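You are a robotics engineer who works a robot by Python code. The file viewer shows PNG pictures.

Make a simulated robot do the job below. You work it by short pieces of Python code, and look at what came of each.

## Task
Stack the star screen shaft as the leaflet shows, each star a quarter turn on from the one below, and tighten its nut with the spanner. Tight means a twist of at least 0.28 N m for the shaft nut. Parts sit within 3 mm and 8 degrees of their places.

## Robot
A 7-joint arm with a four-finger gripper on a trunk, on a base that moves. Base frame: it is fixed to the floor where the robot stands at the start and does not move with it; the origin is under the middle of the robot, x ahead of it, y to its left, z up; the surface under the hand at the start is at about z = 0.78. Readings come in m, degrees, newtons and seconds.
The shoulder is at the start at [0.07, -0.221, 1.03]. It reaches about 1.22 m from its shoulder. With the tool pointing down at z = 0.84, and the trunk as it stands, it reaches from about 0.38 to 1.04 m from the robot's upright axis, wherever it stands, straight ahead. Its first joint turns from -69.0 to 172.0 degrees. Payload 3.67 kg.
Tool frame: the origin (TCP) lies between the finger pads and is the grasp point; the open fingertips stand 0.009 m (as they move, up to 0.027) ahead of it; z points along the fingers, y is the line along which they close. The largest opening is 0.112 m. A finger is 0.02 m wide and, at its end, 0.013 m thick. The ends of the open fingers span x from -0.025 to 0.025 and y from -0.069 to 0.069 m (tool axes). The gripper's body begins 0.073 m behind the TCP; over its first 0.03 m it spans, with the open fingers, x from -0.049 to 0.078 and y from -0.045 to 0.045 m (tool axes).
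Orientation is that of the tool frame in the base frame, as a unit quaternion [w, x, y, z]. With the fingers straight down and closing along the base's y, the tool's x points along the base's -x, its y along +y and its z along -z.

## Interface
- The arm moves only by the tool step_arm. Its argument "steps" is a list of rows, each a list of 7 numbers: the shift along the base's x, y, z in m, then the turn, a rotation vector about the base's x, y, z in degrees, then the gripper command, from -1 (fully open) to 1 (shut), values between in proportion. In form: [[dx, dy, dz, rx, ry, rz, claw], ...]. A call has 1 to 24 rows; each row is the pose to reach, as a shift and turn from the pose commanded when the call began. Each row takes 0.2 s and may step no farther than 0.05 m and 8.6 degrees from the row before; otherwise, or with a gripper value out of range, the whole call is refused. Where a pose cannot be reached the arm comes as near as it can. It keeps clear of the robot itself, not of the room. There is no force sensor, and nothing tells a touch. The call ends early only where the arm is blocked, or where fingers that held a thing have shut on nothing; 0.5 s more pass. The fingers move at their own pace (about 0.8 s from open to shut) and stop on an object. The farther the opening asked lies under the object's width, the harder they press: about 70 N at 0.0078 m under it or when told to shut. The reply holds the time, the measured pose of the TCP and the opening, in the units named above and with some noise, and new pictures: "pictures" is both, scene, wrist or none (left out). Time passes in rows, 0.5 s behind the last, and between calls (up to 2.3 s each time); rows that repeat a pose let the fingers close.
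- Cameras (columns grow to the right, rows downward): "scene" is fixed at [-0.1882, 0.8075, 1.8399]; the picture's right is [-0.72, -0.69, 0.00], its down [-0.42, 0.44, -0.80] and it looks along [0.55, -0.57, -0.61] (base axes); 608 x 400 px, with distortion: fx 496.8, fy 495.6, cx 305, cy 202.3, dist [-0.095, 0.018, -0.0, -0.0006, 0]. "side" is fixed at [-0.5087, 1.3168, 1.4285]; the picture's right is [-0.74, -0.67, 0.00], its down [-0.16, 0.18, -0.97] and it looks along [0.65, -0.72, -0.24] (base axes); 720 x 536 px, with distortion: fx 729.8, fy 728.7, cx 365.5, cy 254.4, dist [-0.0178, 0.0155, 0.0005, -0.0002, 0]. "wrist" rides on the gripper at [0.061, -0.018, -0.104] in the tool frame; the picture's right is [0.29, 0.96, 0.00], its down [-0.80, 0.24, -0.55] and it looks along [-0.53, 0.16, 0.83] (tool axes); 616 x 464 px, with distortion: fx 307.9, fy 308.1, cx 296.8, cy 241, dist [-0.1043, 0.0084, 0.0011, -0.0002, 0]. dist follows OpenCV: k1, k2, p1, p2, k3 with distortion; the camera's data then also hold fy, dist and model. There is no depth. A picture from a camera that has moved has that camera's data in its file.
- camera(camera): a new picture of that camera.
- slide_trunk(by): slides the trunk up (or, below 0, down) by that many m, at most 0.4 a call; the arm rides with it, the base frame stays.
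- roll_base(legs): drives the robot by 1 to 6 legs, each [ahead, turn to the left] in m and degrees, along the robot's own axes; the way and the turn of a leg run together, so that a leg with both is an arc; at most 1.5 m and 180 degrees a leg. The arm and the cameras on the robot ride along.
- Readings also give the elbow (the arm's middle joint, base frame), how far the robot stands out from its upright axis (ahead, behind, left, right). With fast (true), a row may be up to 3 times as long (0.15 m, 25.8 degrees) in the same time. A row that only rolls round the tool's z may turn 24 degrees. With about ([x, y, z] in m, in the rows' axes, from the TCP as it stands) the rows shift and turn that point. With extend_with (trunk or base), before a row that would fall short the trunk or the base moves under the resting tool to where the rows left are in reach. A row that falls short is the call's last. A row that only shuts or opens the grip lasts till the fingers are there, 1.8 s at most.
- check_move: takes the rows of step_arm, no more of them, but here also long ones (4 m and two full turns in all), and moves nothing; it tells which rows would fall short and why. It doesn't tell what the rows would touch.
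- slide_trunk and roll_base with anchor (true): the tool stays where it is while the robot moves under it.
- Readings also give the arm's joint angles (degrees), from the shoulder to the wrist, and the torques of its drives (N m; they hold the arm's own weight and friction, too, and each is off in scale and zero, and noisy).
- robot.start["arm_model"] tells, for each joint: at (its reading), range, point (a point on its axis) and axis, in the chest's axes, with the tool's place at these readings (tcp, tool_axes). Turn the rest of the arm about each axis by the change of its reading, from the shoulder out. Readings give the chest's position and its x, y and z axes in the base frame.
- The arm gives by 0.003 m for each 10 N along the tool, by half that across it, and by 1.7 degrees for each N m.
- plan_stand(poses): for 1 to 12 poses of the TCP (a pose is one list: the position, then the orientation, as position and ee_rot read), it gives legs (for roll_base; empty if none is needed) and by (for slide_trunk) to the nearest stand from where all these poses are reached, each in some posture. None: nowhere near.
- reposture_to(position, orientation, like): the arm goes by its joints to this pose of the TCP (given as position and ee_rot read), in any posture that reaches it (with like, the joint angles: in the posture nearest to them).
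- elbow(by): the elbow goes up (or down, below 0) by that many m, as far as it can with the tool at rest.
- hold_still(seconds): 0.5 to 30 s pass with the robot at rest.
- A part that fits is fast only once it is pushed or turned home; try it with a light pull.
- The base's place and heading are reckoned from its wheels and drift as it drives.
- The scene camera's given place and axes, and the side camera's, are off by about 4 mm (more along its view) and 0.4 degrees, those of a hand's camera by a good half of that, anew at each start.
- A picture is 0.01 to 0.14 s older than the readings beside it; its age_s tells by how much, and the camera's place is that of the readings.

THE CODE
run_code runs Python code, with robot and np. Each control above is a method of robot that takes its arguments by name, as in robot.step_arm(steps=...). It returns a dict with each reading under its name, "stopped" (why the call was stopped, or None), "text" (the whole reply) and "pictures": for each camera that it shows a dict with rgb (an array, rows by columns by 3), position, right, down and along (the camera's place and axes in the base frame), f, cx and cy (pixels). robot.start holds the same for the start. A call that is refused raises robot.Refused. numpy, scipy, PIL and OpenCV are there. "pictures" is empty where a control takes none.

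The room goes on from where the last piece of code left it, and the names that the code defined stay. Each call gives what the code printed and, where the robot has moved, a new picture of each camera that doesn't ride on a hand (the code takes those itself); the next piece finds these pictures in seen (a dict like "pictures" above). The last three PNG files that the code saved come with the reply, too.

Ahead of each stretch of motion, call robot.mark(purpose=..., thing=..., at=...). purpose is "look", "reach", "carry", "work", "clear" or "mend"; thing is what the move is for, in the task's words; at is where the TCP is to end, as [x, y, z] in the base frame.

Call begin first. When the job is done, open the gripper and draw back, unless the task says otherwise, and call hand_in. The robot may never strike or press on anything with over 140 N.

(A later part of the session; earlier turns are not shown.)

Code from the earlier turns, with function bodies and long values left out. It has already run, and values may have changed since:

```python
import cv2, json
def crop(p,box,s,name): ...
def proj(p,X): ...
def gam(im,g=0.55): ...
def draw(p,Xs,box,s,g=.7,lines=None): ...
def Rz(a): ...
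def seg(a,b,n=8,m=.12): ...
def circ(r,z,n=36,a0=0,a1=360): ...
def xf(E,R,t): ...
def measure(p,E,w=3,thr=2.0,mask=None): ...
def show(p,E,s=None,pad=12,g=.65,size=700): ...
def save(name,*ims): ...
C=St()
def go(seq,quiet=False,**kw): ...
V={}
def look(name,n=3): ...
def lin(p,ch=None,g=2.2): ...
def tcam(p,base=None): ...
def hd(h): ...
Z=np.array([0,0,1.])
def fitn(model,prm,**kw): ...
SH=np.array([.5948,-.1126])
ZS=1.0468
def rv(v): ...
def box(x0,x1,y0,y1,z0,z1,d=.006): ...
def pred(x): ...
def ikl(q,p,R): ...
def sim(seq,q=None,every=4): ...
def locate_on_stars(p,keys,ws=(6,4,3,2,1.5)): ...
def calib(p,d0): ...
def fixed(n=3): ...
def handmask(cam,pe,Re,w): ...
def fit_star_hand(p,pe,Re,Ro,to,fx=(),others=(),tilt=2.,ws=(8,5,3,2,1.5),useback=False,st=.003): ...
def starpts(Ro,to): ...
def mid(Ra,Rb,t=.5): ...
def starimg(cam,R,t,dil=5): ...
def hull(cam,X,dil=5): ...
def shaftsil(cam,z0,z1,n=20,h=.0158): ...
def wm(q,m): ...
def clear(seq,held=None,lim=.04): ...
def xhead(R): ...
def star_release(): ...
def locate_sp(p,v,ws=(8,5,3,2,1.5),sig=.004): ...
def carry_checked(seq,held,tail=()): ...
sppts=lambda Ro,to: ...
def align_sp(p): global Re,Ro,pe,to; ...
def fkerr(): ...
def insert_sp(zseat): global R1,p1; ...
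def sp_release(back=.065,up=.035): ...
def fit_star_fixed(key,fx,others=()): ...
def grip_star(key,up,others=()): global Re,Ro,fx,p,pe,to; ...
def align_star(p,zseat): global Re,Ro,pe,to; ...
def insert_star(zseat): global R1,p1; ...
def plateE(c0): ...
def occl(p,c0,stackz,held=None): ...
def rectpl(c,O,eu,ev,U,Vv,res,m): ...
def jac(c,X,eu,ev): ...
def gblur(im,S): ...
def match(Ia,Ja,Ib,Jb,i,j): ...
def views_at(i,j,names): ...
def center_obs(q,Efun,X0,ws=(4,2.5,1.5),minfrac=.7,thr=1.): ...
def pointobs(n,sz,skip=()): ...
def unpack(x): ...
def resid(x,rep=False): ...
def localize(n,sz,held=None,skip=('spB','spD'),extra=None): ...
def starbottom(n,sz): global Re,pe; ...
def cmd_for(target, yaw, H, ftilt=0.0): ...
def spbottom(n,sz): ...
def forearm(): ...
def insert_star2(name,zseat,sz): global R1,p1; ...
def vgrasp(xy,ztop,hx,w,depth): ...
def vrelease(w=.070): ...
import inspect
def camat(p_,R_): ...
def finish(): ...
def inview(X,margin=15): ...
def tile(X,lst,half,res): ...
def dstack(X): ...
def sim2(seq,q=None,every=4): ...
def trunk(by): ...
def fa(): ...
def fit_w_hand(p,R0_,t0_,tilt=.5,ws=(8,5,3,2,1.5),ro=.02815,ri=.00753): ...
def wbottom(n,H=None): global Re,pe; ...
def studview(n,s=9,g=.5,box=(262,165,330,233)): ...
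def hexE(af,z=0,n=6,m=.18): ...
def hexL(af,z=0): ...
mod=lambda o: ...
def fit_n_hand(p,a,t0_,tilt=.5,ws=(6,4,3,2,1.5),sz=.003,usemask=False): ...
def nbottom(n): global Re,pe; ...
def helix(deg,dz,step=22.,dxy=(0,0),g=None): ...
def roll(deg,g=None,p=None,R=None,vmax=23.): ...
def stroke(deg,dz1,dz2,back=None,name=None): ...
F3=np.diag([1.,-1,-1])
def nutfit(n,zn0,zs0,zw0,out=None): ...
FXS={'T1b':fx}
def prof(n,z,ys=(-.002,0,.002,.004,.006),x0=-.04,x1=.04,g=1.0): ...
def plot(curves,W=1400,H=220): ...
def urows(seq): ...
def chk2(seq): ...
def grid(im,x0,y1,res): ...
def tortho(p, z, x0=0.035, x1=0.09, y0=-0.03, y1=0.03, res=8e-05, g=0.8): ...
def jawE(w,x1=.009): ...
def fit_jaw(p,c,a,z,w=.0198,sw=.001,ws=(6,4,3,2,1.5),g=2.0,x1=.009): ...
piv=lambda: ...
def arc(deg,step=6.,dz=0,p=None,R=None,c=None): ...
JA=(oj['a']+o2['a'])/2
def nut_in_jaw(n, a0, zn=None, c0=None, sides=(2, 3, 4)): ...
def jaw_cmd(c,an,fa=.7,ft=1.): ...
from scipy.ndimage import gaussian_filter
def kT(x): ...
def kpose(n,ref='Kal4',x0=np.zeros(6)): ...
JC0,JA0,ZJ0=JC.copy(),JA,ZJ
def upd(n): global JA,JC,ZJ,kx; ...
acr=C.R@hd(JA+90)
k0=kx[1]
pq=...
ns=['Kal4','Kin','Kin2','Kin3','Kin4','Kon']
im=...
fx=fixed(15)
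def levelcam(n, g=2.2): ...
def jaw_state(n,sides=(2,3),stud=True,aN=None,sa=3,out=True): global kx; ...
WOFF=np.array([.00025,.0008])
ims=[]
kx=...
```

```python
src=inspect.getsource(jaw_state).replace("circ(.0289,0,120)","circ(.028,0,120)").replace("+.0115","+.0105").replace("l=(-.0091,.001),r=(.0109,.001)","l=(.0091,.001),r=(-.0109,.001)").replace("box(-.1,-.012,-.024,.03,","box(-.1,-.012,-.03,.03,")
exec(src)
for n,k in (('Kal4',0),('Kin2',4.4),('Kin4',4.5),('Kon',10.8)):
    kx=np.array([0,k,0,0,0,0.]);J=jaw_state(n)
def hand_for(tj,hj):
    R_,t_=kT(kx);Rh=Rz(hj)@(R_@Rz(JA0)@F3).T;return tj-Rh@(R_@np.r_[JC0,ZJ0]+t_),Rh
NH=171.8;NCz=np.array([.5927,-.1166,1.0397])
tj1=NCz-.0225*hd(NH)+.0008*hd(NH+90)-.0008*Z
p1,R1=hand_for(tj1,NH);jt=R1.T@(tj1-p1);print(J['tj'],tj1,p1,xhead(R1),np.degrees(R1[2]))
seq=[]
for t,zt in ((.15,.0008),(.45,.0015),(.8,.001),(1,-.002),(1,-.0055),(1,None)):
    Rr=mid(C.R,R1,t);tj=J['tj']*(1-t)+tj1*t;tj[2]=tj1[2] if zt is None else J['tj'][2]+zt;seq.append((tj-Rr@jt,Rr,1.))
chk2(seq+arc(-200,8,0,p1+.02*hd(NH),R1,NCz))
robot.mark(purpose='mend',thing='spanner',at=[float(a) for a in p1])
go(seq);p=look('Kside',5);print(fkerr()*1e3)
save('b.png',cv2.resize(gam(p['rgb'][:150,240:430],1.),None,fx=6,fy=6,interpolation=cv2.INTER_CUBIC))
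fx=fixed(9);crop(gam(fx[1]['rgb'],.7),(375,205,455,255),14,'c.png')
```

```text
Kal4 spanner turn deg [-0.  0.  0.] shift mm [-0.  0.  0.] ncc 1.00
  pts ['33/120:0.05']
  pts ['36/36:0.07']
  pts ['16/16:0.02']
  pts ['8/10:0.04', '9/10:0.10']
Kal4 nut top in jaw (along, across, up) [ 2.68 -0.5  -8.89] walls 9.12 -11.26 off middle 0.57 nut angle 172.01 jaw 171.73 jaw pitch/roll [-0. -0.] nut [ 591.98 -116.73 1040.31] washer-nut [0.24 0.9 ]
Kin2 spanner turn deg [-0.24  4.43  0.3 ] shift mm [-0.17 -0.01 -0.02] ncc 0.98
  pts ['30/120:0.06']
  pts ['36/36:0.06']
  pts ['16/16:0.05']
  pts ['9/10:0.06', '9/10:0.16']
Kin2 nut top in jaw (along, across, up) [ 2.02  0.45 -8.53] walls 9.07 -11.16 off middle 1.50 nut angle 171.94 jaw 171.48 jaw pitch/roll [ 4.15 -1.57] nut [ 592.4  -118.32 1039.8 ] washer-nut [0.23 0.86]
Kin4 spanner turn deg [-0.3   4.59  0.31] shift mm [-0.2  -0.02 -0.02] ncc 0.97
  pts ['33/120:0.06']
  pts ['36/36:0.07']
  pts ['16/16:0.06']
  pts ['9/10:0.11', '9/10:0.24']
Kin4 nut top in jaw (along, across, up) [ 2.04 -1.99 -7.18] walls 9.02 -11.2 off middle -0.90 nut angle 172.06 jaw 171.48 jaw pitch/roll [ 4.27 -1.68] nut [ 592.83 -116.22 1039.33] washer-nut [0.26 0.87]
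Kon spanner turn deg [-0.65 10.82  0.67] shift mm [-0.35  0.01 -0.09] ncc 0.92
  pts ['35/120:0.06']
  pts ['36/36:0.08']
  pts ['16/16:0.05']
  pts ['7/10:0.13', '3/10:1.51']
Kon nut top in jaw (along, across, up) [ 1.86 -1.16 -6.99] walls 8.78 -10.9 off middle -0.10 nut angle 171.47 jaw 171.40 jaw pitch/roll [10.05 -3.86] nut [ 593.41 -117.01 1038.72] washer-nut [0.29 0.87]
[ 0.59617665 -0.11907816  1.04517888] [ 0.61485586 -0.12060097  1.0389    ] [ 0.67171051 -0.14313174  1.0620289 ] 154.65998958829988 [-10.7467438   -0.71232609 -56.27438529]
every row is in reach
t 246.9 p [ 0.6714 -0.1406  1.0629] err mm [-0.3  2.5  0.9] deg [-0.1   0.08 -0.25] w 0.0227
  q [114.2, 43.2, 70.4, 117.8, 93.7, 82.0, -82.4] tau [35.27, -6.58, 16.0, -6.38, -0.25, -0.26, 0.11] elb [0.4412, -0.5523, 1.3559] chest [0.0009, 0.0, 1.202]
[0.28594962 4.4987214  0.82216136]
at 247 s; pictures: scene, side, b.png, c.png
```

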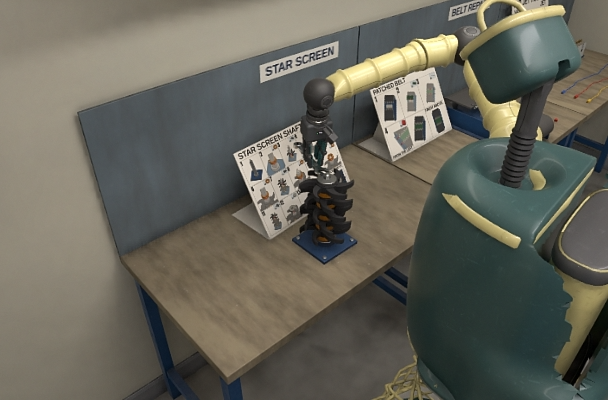

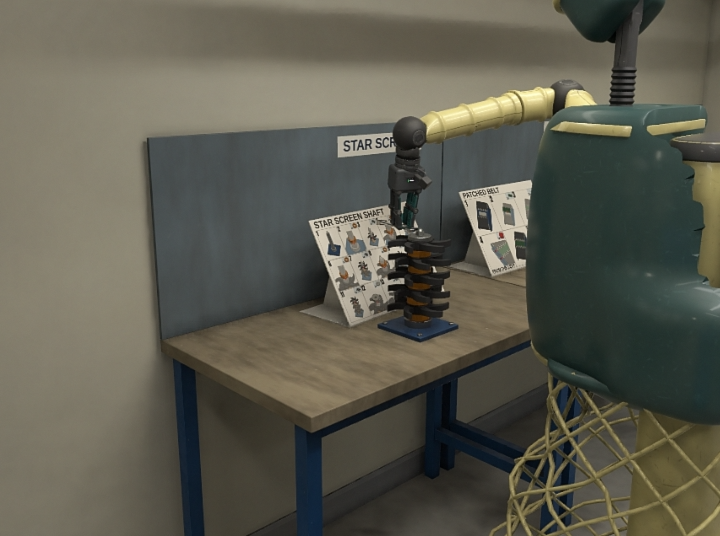

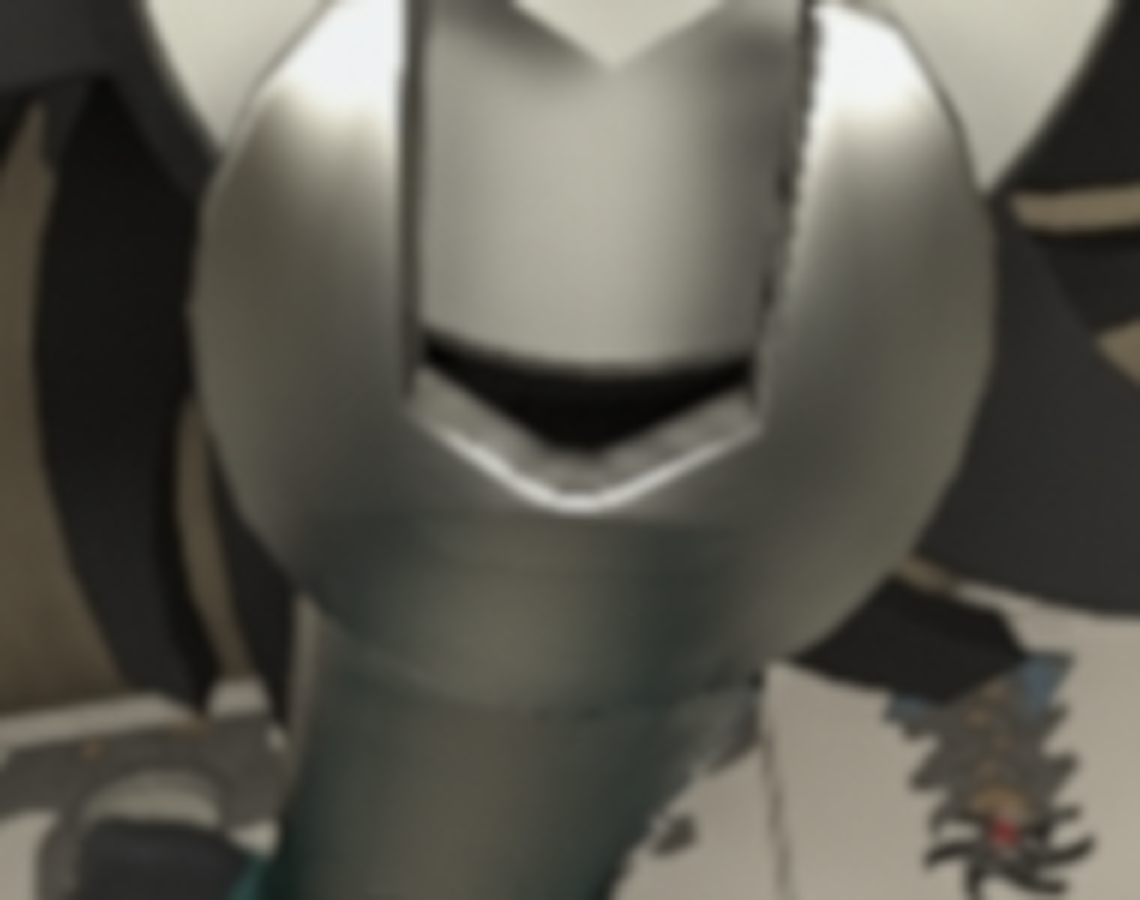

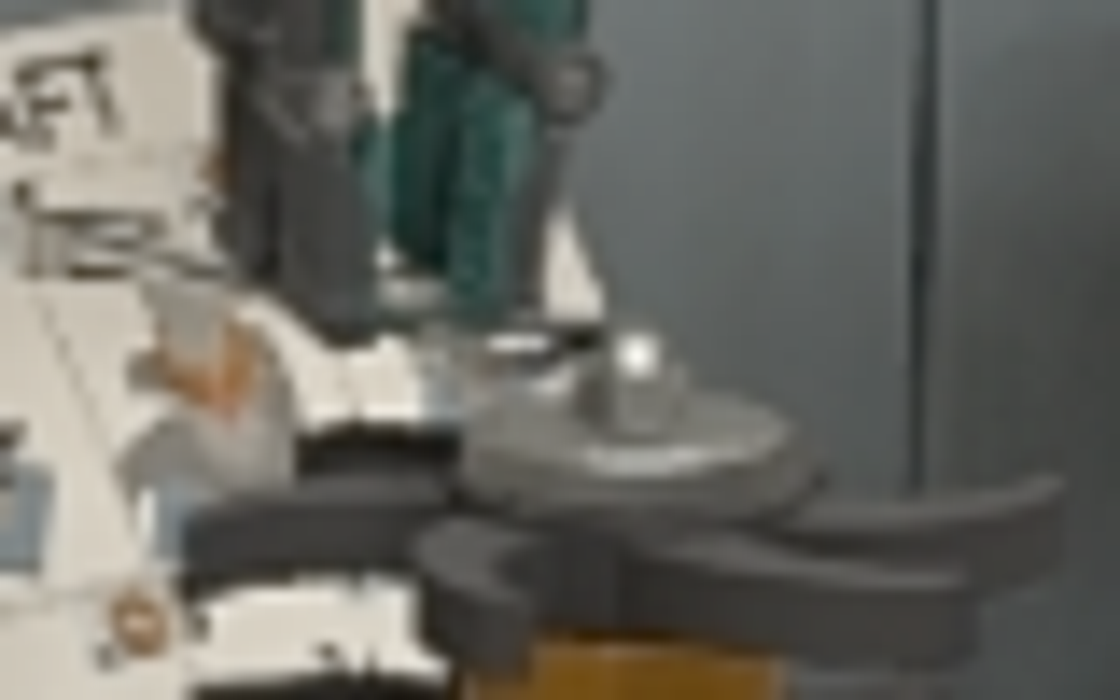

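```python
src=src.replace("c=(c,.0003)","c=(c,.0003 if stud else .0008)").replace("hexE(.019,0,8,.2).reshape(6,8,6)","hexE(.019,0,14,.1).reshape(6,14,6)");exec(src)
J=jaw_state('Kside',stud=False,aN=NH,sa=1);save('a.png',J['im'])
def sideview(J,fx):
    d_=np.r_[SH,ZS-.0065]-J['c'];T_=lambda X:X@J['Rj'].T+J['tj']+d_
    a_=np.radians(np.linspace(32,328,30));out=np.vstack([[[-.0056,.0097,0],[.0145,.0097,0]],np.c_[.0215*np.cos(a_)-.0025,.0215*np.sin(a_),0*a_],[[.0145,-.0097,0],[-.0056,-.0097,0],[-.0112,0,0],[-.0056,.0097,0]]])
    L=[T_(out),T_(out-.0075*Z),hexL(.019)@Rz(J['a']).T+np.r_[SH,ZS-.0065],circ(.028,ZS-.017,40,0,359.9)[:,:3]+np.r_[SH+WOFF,0]]
    b=np.array([395,218,440,250]);return np.hstack([draw(fx[1],[],b,16),draw(fx[1],L,b,16)])
save('c.png',sideview(J,fx))
```

```text
Kside spanner turn deg [-0.77 15.57  0.72] shift mm [-0.47  0.03 -0.1 ] ncc 0.86
  pts ['10/120:0.05']
  pts ['9/28:0.04']
  pts ['10/10:0.10', '6/10:0.36']
Kside nut top in jaw (along, across, up) [22.59 -0.75 -4.01] walls 8.7 -10.53 off middle 0.16 nut angle 171.75 jaw 171.80 jaw pitch/roll [ 4.49 -1.55] nut [ 592.93 -116.69 1040.12] washer-nut [-0.07  0.98]
at 247 s; pictures: a.png, c.png
```

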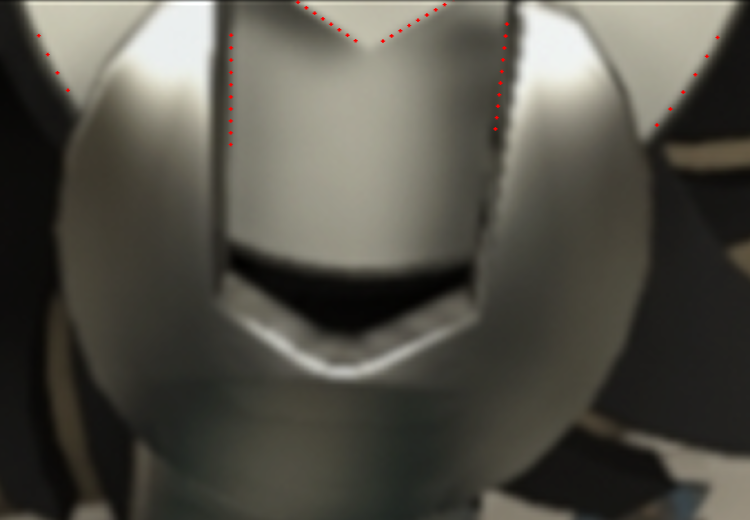

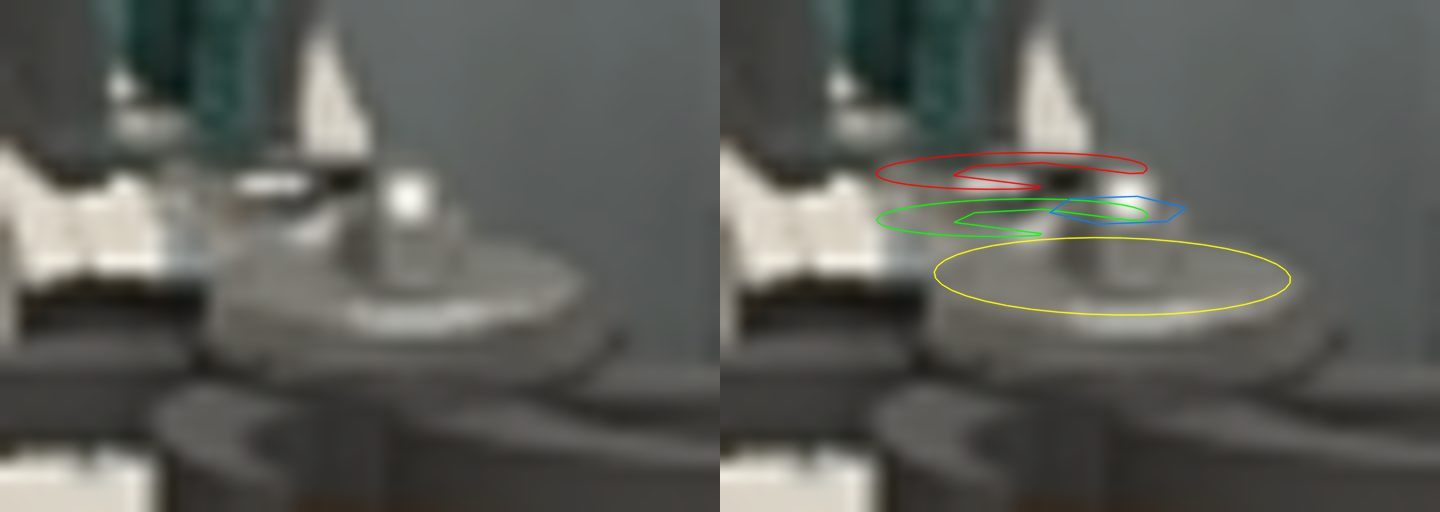

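```python
NCz=np.array([.5929,-.1167,1.0399])
tj1=NCz-.0222*hd(NH)+.0009*hd(NH+90)-.001*Z
p1,R1=hand_for(tj1,NH);jt=R1.T@(tj1-p1);print(p1,np.degrees(np.arcsin(R1[2])))
seq=[(J['tj']*(1-t)+tj1*t-mid(C.R,R1,t)@jt,mid(C.R,R1,t),1.) for t in (.3,.7,1)]
chk2(seq+arc(-200,8,0,p1+.02*hd(NH),R1,NCz))
go(seq);p=look('Kside2',5);print(fkerr()*1e3);J=jaw_state('Kside2',stud=False,aN=NH,sa=1);save('a.png',J['im'])
fx=fixed(9);save('c.png',sideview(J,fx))
```

```text
[ 0.6694341  -0.14218185  1.06353626] [-15.56590794  -0.8598947  -74.40915044]
every row is in reach
t 247.8 p [ 0.6688 -0.1384  1.0647] err mm [-0.6  3.8  1.2] deg [-0.    0.27 -0.32] w 0.0227
  q [115.3, 42.8, 69.5, 120.0, 89.5, 82.2, -79.4] tau [34.58, -6.59, 13.81, -7.01, -0.25, -0.05, 0.21] elb [0.4412, -0.5482, 1.3633] chest [0.0008, 0.0001, 1.2021]
[0.45037011 3.89143983 1.92755498]
Kside2 spanner turn deg [-0.76 15.59  0.73] shift mm [-0.49  0.04 -0.1 ] ncc 0.85
  pts ['11/120:0.05']
  pts ['16/28:0.06']
  pts ['10/10:1.56', '0/10:9.00']
Kside2 nut top in jaw (along, across, up) [22.02 -1.24  0.1 ] walls 9.1 -10.9 off middle -0.34 nut angle 171.48 jaw 171.79 jaw pitch/roll [0.02 0.  ] nut [ 593.15 -116.38 1039.02] washer-nut [0.13 0.91]
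at 248 s; pictures: scene, side, a.png, c.png
```

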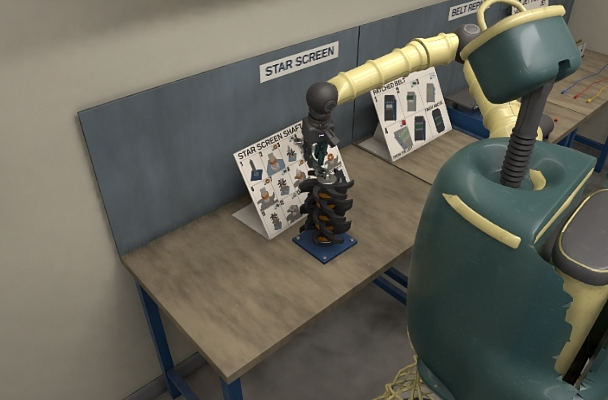

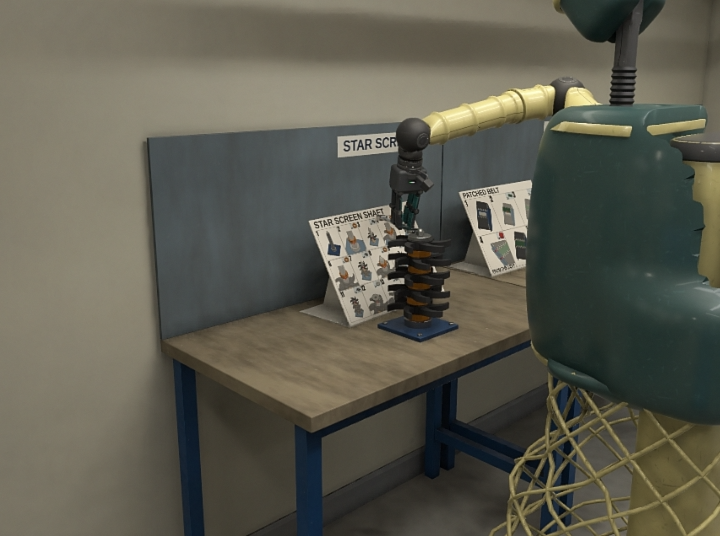

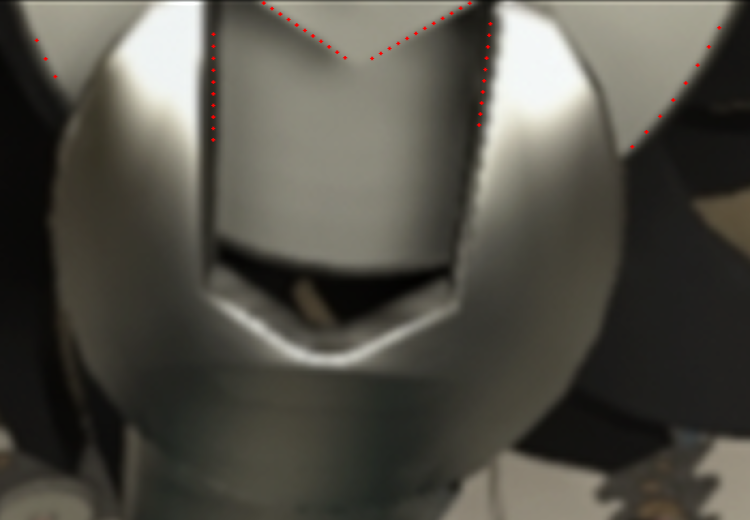

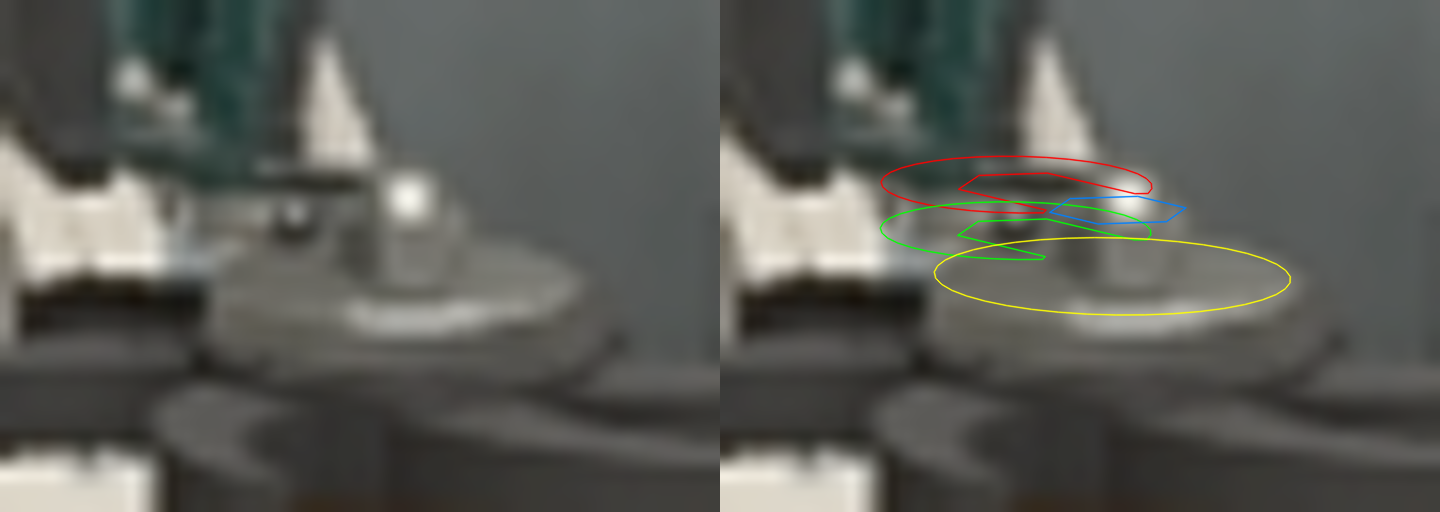

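```python
src=src.replace("l=(.0091,.001),r=(-.0109,.001)","l=(.0087,.001),r=(-.0107,.001)");exec(src)
robot.mark(purpose='carry',thing='spanner',at=[float(a) for a in C.p+.02*hd(NH)-.0015*Z])
d_=.0048*hd(NH)-.0002*hd(NH+90)-.0008*Z
go([(C.p+d_*t,C.R,1.) for t in (.5,1)]);p=look('Ks3',5);print(fkerr()*1e3);J=jaw_state('Ks3',stud=False,aN=NH,sa=5);save('a.png',J['im'])
```

```text
t 248.6 p [ 0.6683 -0.138   1.0639] err mm [3.6 3.3 1.2] deg [-0.09 -0.17 -0.41] w 0.0227
  q [115.4, 42.7, 69.3, 120.5, 89.0, 82.1, -78.7] tau [31.76, -7.64, 14.77, -2.17, 1.26, -0.36, 0.19] elb [0.4412, -0.5482, 1.3633] chest [-0.0006, -0.0018, 1.2013]
[1.46363049 2.28344379 0.59693737]
Ks3 spanner turn deg [-0.74 16.82  0.93] shift mm [-0.51  0.07 -0.11] ncc 0.83
  pts ['14/120:0.04']
  pts ['25/28:0.03']
  pts ['9/10:0.16', '0/10:9.00']
Ks3 nut top in jaw (along, across, up) [20.68 -0.35  0.68] walls 8.58 -10.7 off middle 0.71 nut angle 177.66 jaw 171.58 jaw pitch/roll [ 1.19 -0.37] nut [ 589.83 -116.38 1040.12] washer-nut [-0.02  0.94]
at 249 s; pictures: scene, side, a.png
```

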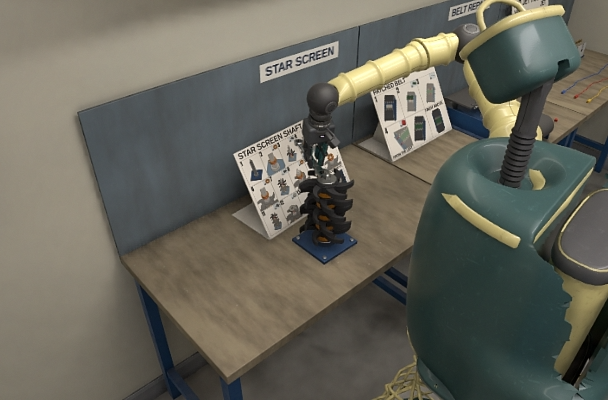

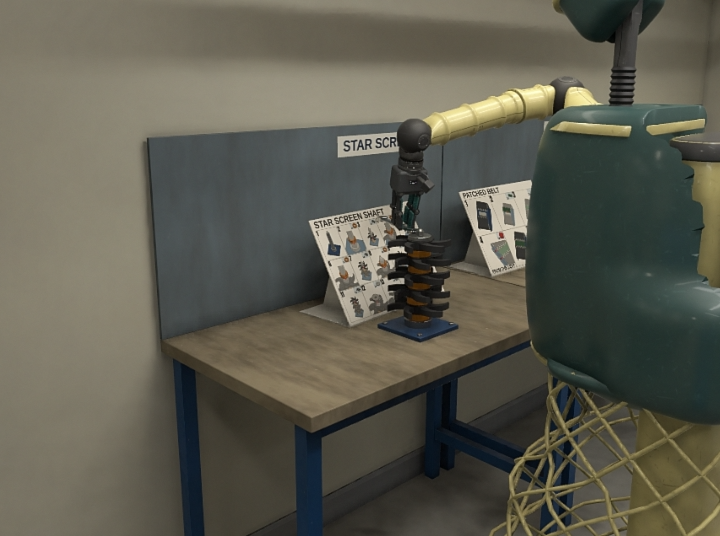

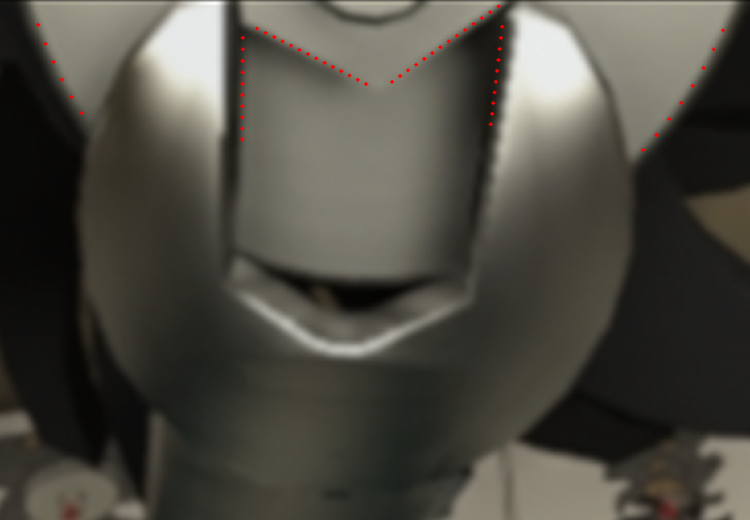

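```python
def about(c,deg,d,p=None,R=None):
    p=C.p if p is None else p;R=C.R if R is None else R
    return (c+Rz(deg)@(p-c)+d,Rz(deg)@R,1.)
ct=J['tj']+.016*hd(J['hj']);u_,l_=hd(NH),hd(NH+90)
robot.mark(purpose='mend',thing='spanner',at=[float(a) for a in C.p+.015*u_])
go([about(ct,1.2,-.0022*u_-.0003*l_+.0003*Z),about(ct,2.5,-.0022*u_-.0011*l_+.0003*Z)]);p=look('Ks4',5);print(fkerr()*1e3);J=jaw_state('Ks4',stud=False,aN=177.6,sa=5);save('a.png',J['im'])
save('b.png',np.vstack([cv2.resize(gam(V[n]['rgb'][:32,295:395],.8),None,fx=12,fy=12,interpolation=cv2.INTER_CUBIC) for n in ('Ks3','Ks4')]))
```

```text
t 249.3 p [ 0.6701 -0.1344  1.0635] err mm [2.1 3.  0.5] deg [-0.11 -0.18 -0.08] w 0.0227
  q [115.3, 42.6, 69.5, 120.4, 88.8, 81.5, -81.2] tau [34.32, -7.49, 16.57, -3.52, 0.34, -0.48, 0.17] elb [0.4424, -0.5482, 1.3647] chest [-0.0008, -0.002, 1.2013]
[-0.06190491  1.81871109  1.09427605]
Ks4 spanner turn deg [-0.77 16.86  0.93] shift mm [-0.52  0.07 -0.11] ncc 0.83
  pts ['13/120:0.07']
  pts ['25/28:0.05']
  pts ['10/10:0.12', '0/10:9.00']
Ks4 nut top in jaw (along, across, up) [20.64 -0.36  0.62] walls 8.6 -10.7 off middle 0.69 nut angle 180.52 jaw 174.09 jaw pitch/roll [ 1.22 -0.41] nut [ 592.16 -115.81 1040.4 ] washer-nut [0.03 0.92]
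at 249 s; pictures: scene, side, a.png, b.png
```

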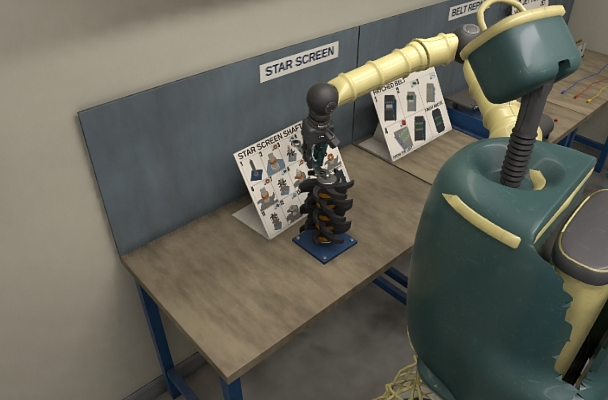

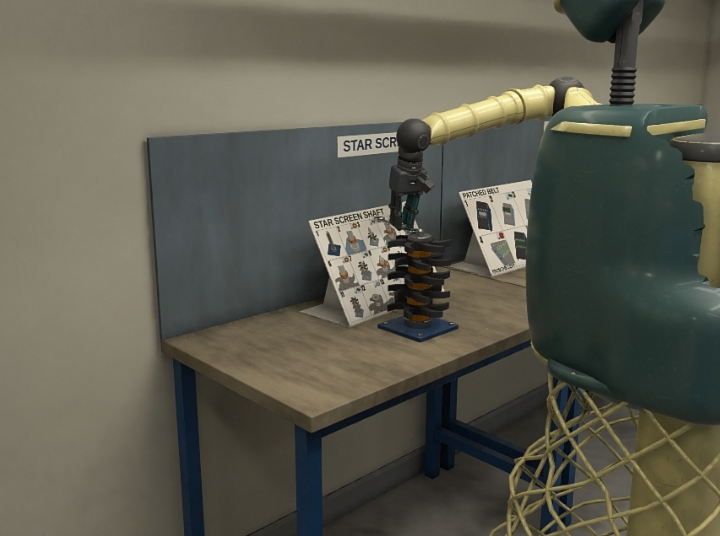

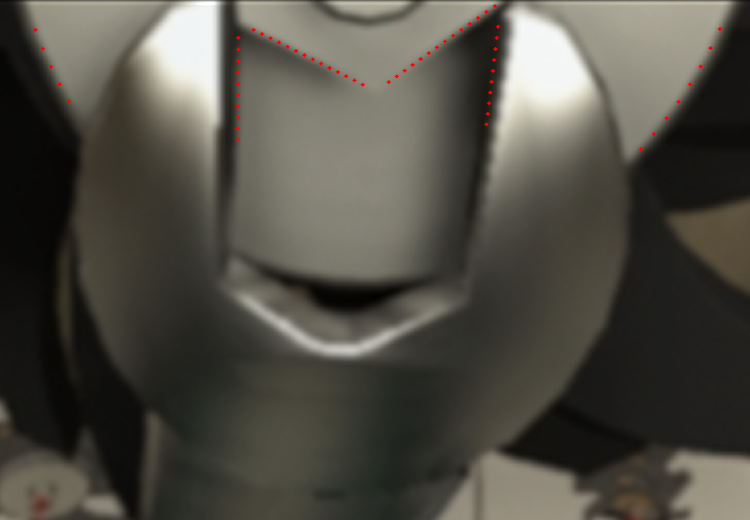

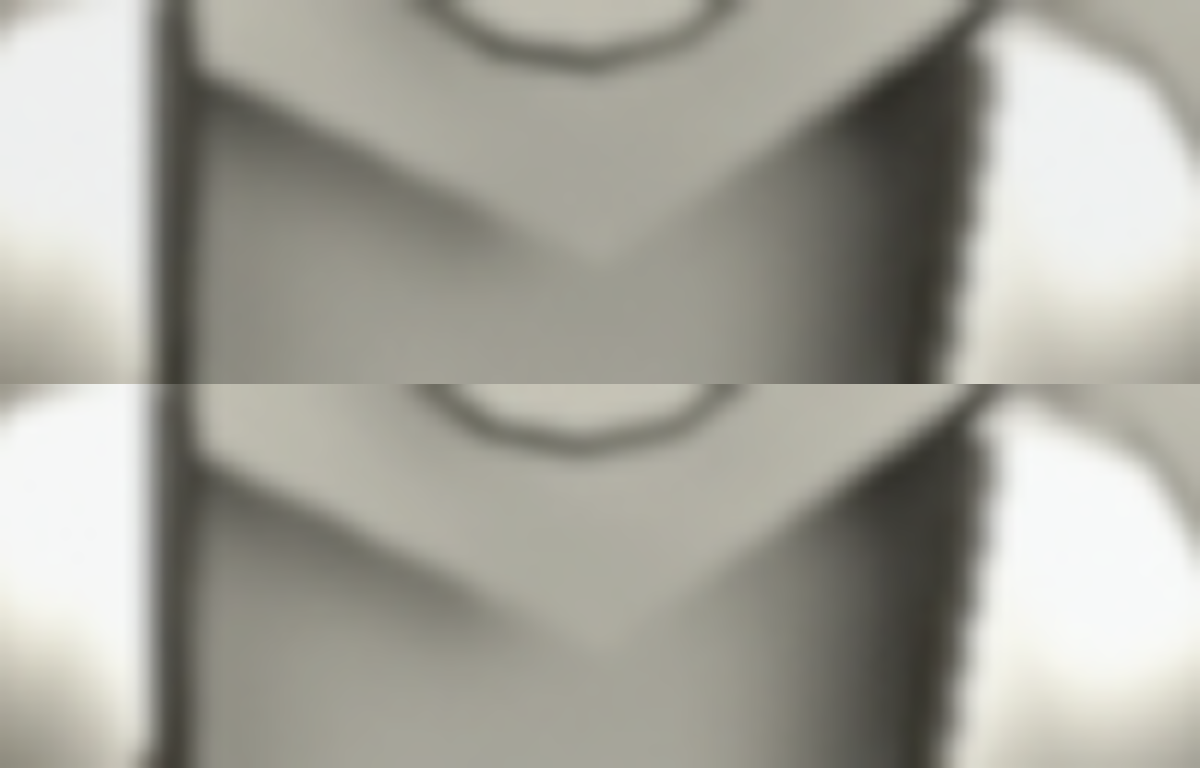

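```python
EL=np.array([0,.00885,-.0072])
def jpose(h,rho,along,gap,depth):
    Rj=Rz(h)@rv(np.array([-rho,0,0.]));tj=NCz-along*hd(h)+(.0095+gap)*hd(h+90)-depth*Z-Rj@EL
    R_,t_=kT(kx);Rh=Rj@(R_@Rz(JA0)@F3).T;return (tj-Rh@(R_@np.r_[JC0,ZJ0]+t_),Rh,1.)
NCz=np.array([.5929,-.1166,1.0398]);h0=J['hj'];NH=180.5
print((jpose(h0,.4,.0206,0,.0078)[0]-C.p)*1e3)
seq=[jpose(h0,.4,.0235,.0001,.0078),jpose(h0+1.5,2,.0255,.0003,.005),jpose(h0+4,6,.0255,.0007,.0005),jpose(NH,10,.024,.001,-.002),jpose(NH,10,.018,.001,-.002),jpose(NH,10,.012,.001,-.0018),jpose(NH,10,.0085,.001,-.0012)]
chk2(seq+[jpose(NH,0,.0025,0,.008)]+[jpose(NH-a,0,.0025,0,.008) for a in range(15,230,15)]);clear(seq)
robot.mark(purpose='mend',thing='spanner',at=[float(a) for a in seq[-1][0]])
go(seq);p=look('Kr1',5);print(fkerr()*1e3);J=jaw_state('Kr1',aN=NH,sa=5);save('a.png',J['im'])
fx=fixed(9);save('c.png',sideview(J,fx))
```

```text
[ 0.16694816 -1.06923515  1.13301975]
every row is in reach
7 {('fing', 'stack'): (0.011, 0), ('fing', 'shaft'): (0.0371, 6)}
t 251.1 p [ 0.658  -0.1308  1.0731] err mm [-0.1  5.6  1.1] deg [-0.18 -0.05 -0.08] w 0.0227
  q [114.4, 48.4, 72.0, 123.6, 89.4, 73.4, -87.3] tau [33.28, -6.24, 14.38, -6.31, -0.45, -0.47, -0.15] elb [0.4142, -0.5874, 1.3432] chest [-0.0011, -0.0014, 1.2013]
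[-2.64481995  4.32803994  0.74338884]
Kr1 spanner turn deg [-0.82 16.91  0.96] shift mm [-0.51  0.07 -0.11] ncc 0.82
  pts ['20/120:0.36']
  pts ['25/36:0.70']
  pts ['12/28:0.28']
  pts ['10/10:0.22', '9/10:1.36']
Kr1 nut top in jaw (along, across, up) [ 5.87 -0.1  -9.17] walls 8.61 -10.7 off middle 0.94 nut angle 186.07 jaw -179.51 jaw pitch/roll [  0.04 -10.01] nut [ 595.53 -117.9  1040.65] washer-nut [0.25 0.71]
at 251 s; pictures: scene, side, a.png, c.png
```

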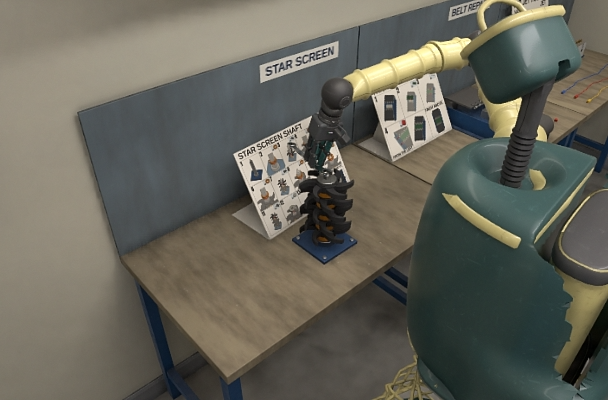

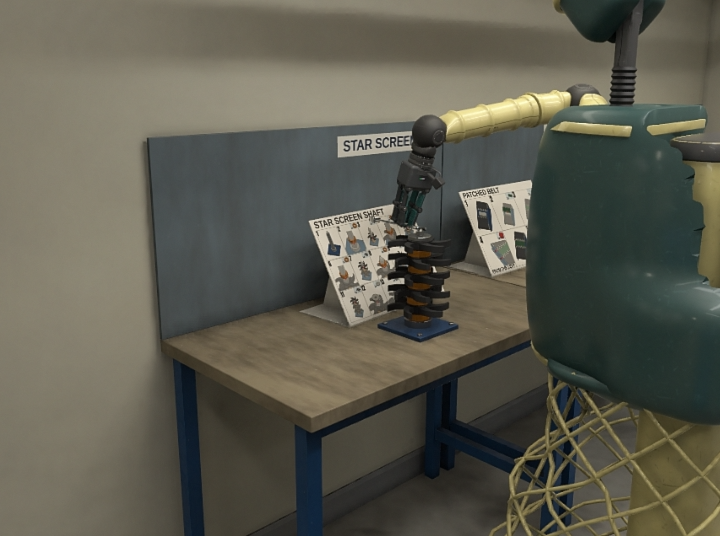

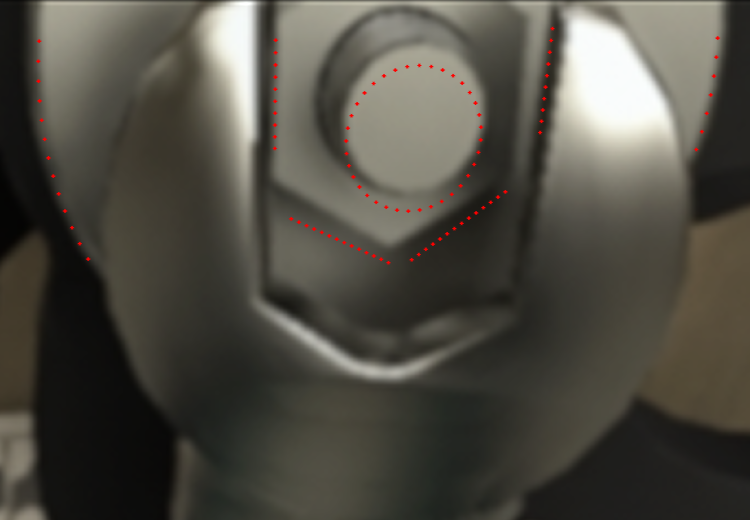

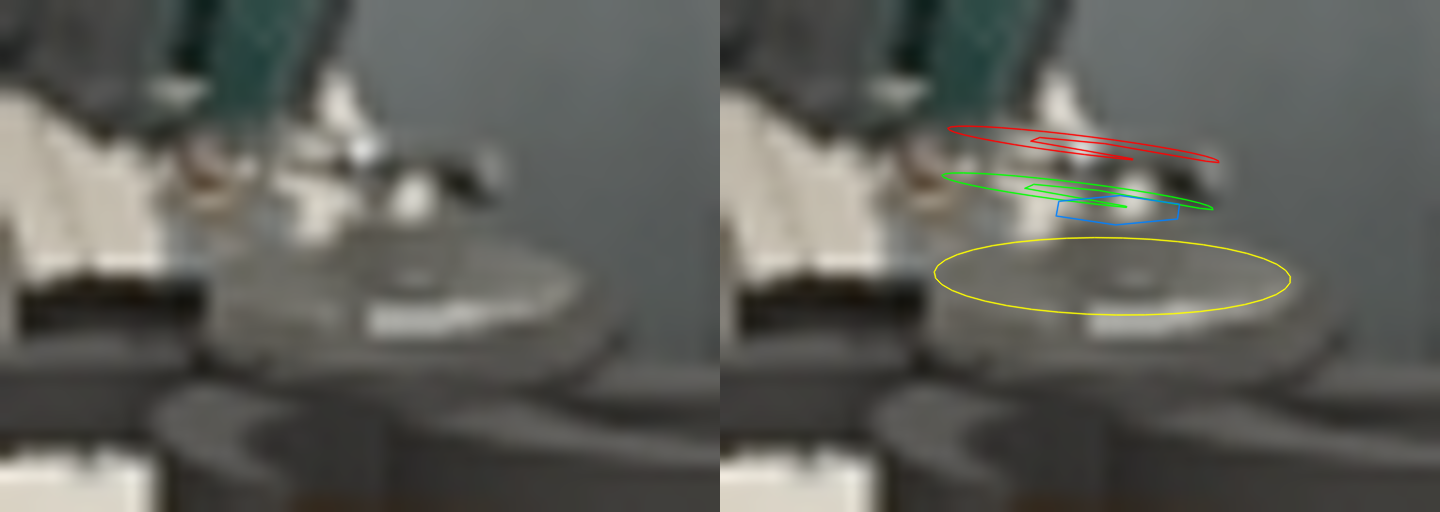

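```python
F3=np.diag([1.,-1,-1])@rv(np.array([-4.,0,0]));EL=np.array([0,.00926,-.00725]);ER=np.array([0,-.01033,-.00725])
def jaw_state(n,aN=None,sides=(2,3),sa=6):
    global kx
    p=V[n];kx=kpose(n,x0=kx*[0,1,0,0,0,0]);R_,t_=kT(kx);q=levelcam(n,1.6)
    Rj=p['cR']@R_@Rz(JA0)@F3;tj=p['cp']+p['cR']@(R_@np.r_[JC0,ZJ0]+t_);hj=xhead(Rj)%360
    m=hull(q,box(-.1,-.012,-.03,.03,-.008,0,.005)@Rj.T+tj,5)|hull(q,np.vstack([circ(.0225,0),circ(.0225,-.007)])[:,:3]@Rj.T+tj+Rj@[-.002,-.0005,0],5);m[:5]=True;qm=dict(q);qm['mask']=m
    G=gaussian_filter(p['f32'].mean(2),.6).astype(np.float32);best=None;c0=NCz[:2]
    for dx in np.arange(-.005,.0051,.0003):
        for dy in np.arange(-.005,.0051,.0003):
            f=lambda r_:cv2.remap(G,*[a[None].astype(np.float32) for a in proj(q,circ(r_,0,36)[:,:3]+np.r_[c0+[dx,dy],NCz[2]+.0065]).T],cv2.INTER_LINEAR,borderMode=cv2.BORDER_REPLICATE)
            d_=f(.0045)-f(.0054);s_=abs((np.sign(d_)*np.sqrt(abs(d_))).mean())
            if best is None or s_>best[0]: best=(s_,c0+[dx,dy])
    H=hexE(.019,0,12,.15).reshape(6,12,6)[list(sides)].reshape(-1,6)
    def mod(o):
        return [(q,xf(circ(o['rs'],0,36),np.eye(3),o['t']+o['hs']*Z)),(q,xf(H,Rz(o['a']),o['t'])),(qm,xf(circ(o['rw'],0,120),np.eye(3),o['t']+np.r_[o['w'],-.0105]))]
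    o=fitn(mod,dict(t=(np.r_[best[1],NCz[2]],[.0007,.0007,.0012]),rs=(.00495,.0001),hs=(.0065,.0003),a=(hj if aN is None else aN,sa),rw=(.028,.00012),w=(WOFF,.0003)),ws=(3,2,1.5,1.2),thr=1.5,quiet=True)
    e=Rj.T@(o['t']-tj);Rn=Rz(o['a']);el,er=Rn.T@(tj+Rj@(EL+[e[0],0,0])-o['t']),Rn.T@(tj+Rj@(ER+[e[0],0,0])-o['t'])
    print(n,'nut top in jaw',(e*1e3).round(2),'left gap %.2f depth %.2f | right gap %.2f depth %.2f'%(el[1]*1e3-9.5,-el[2]*1e3,-er[1]*1e3-9.5,-er[2]*1e3),'| nut %.2f jaw %.2f'%(o['a'],hj),'pitch/roll',np.degrees(Rj[2,:2]).round(2),'nut',(o['t']*1e3).round(2),'hs %.2f'%(o['hs']*1e3))
    return dict(e=e,c=o['t'],a=o['a'],hj=hj,Rj=Rj,tj=tj,el=el,er=er,im=show(q,np.vstack([E[measure(c_,E,1.2,1.5)[2]] for c_,E in mod(o)]+[xf(circ(.022,0,4),Rj,tj)]),pad=8,g=.9,size=750)[:560])
J=jaw_state('Kr1',sides=(2,3,4));save('a.png',J['im']);save('c.png',sideview(J,fx))
```

```text
Kr1 spanner turn deg [-0.8  20.29  0.54] shift mm [-0.48  0.05 -0.23] ncc 0.65
  pts ['36/36:0.23', '36/36:0.07', '10/120:0.05']
Kr1 nut top in jaw [  6.84   0.56 -12.34] left gap 0.22 depth -2.66 | right gap -0.30 depth -7.73 | nut 181.00 jaw 181.46 pitch/roll [  3.17 -14.83] nut [ 594.05 -117.87 1040.43] hs 6.52
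at 251 s; pictures: a.png, c.png
```

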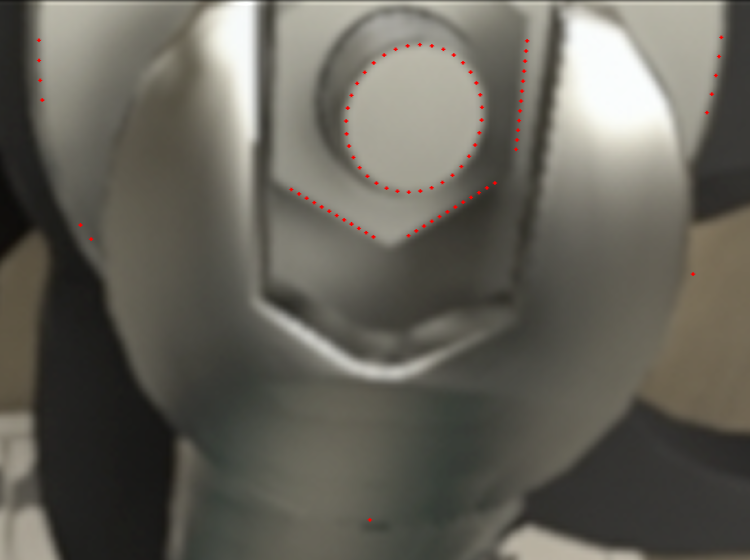

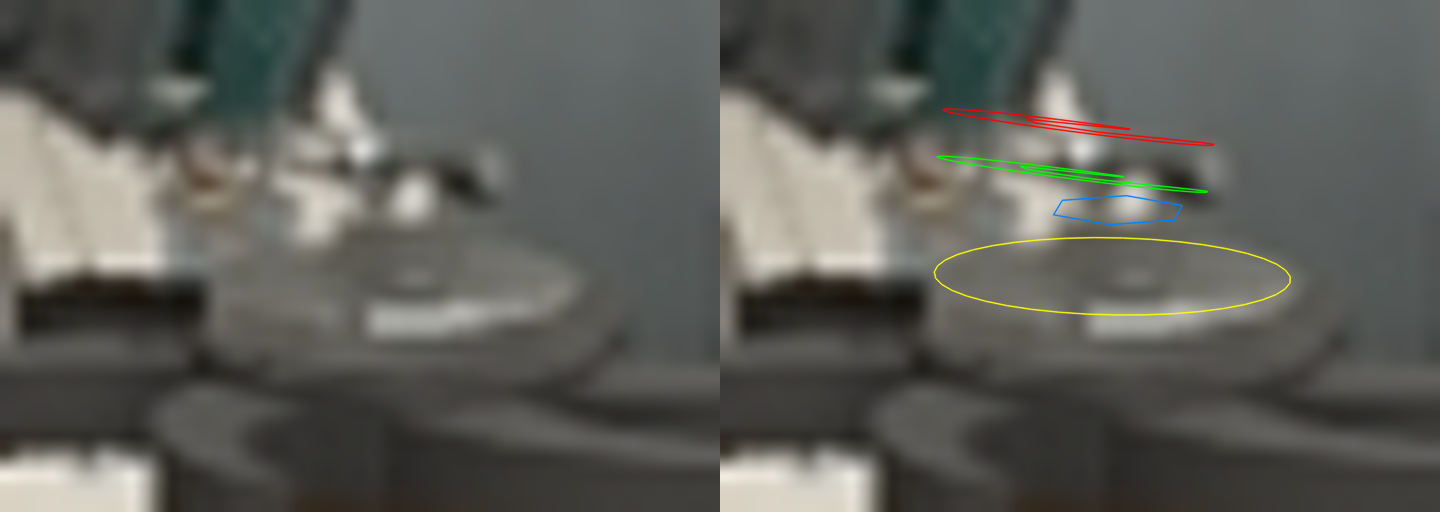

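```python
src=inspect.getsource(jaw_state).replace("x0=kx*[0,1,0,0,0,0]","x0=kx");exec(src)
kx=np.array([-.8,16.9,.95,-.51,.07,-.11])
J=jaw_state('Kr1',sides=(2,3,4));save('c.png',sideview(J,fx))
def jawlines(J):
    T_=lambda X:np.array(X)@J['Rj'].T+J['tj'];l,r=EL[1],ER[1];m_=(l+r)/2
    return [T_([[.015,l,z],[-.0051,l,z],[-.0107,m_,z],[-.0051,r,z],[.015,r,z]]) for z in (0,-.00725)]
save('a.png',draw(levelcam('Kr1'),[],np.array([295,0,390,95]),8,.7),draw(levelcam('Kr1'),jawlines(J),np.array([295,0,390,95]),8,.7))
```

```text
Kr1 spanner turn deg [-0.8  16.91  0.95] shift mm [-0.51  0.07 -0.11] ncc 0.82
  pts ['36/36:0.24', '36/36:0.08', '14/120:0.06']
Kr1 nut top in jaw [ 7.6   0.55 -8.57] left gap -0.73 depth 0.83 | right gap 0.74 depth -3.92 | nut 181.03 jaw 180.49 pitch/roll [  0.04 -13.91] nut [ 593.81 -118.07 1041.21] hs 6.70
at 251 s; pictures: c.png, a.png
```

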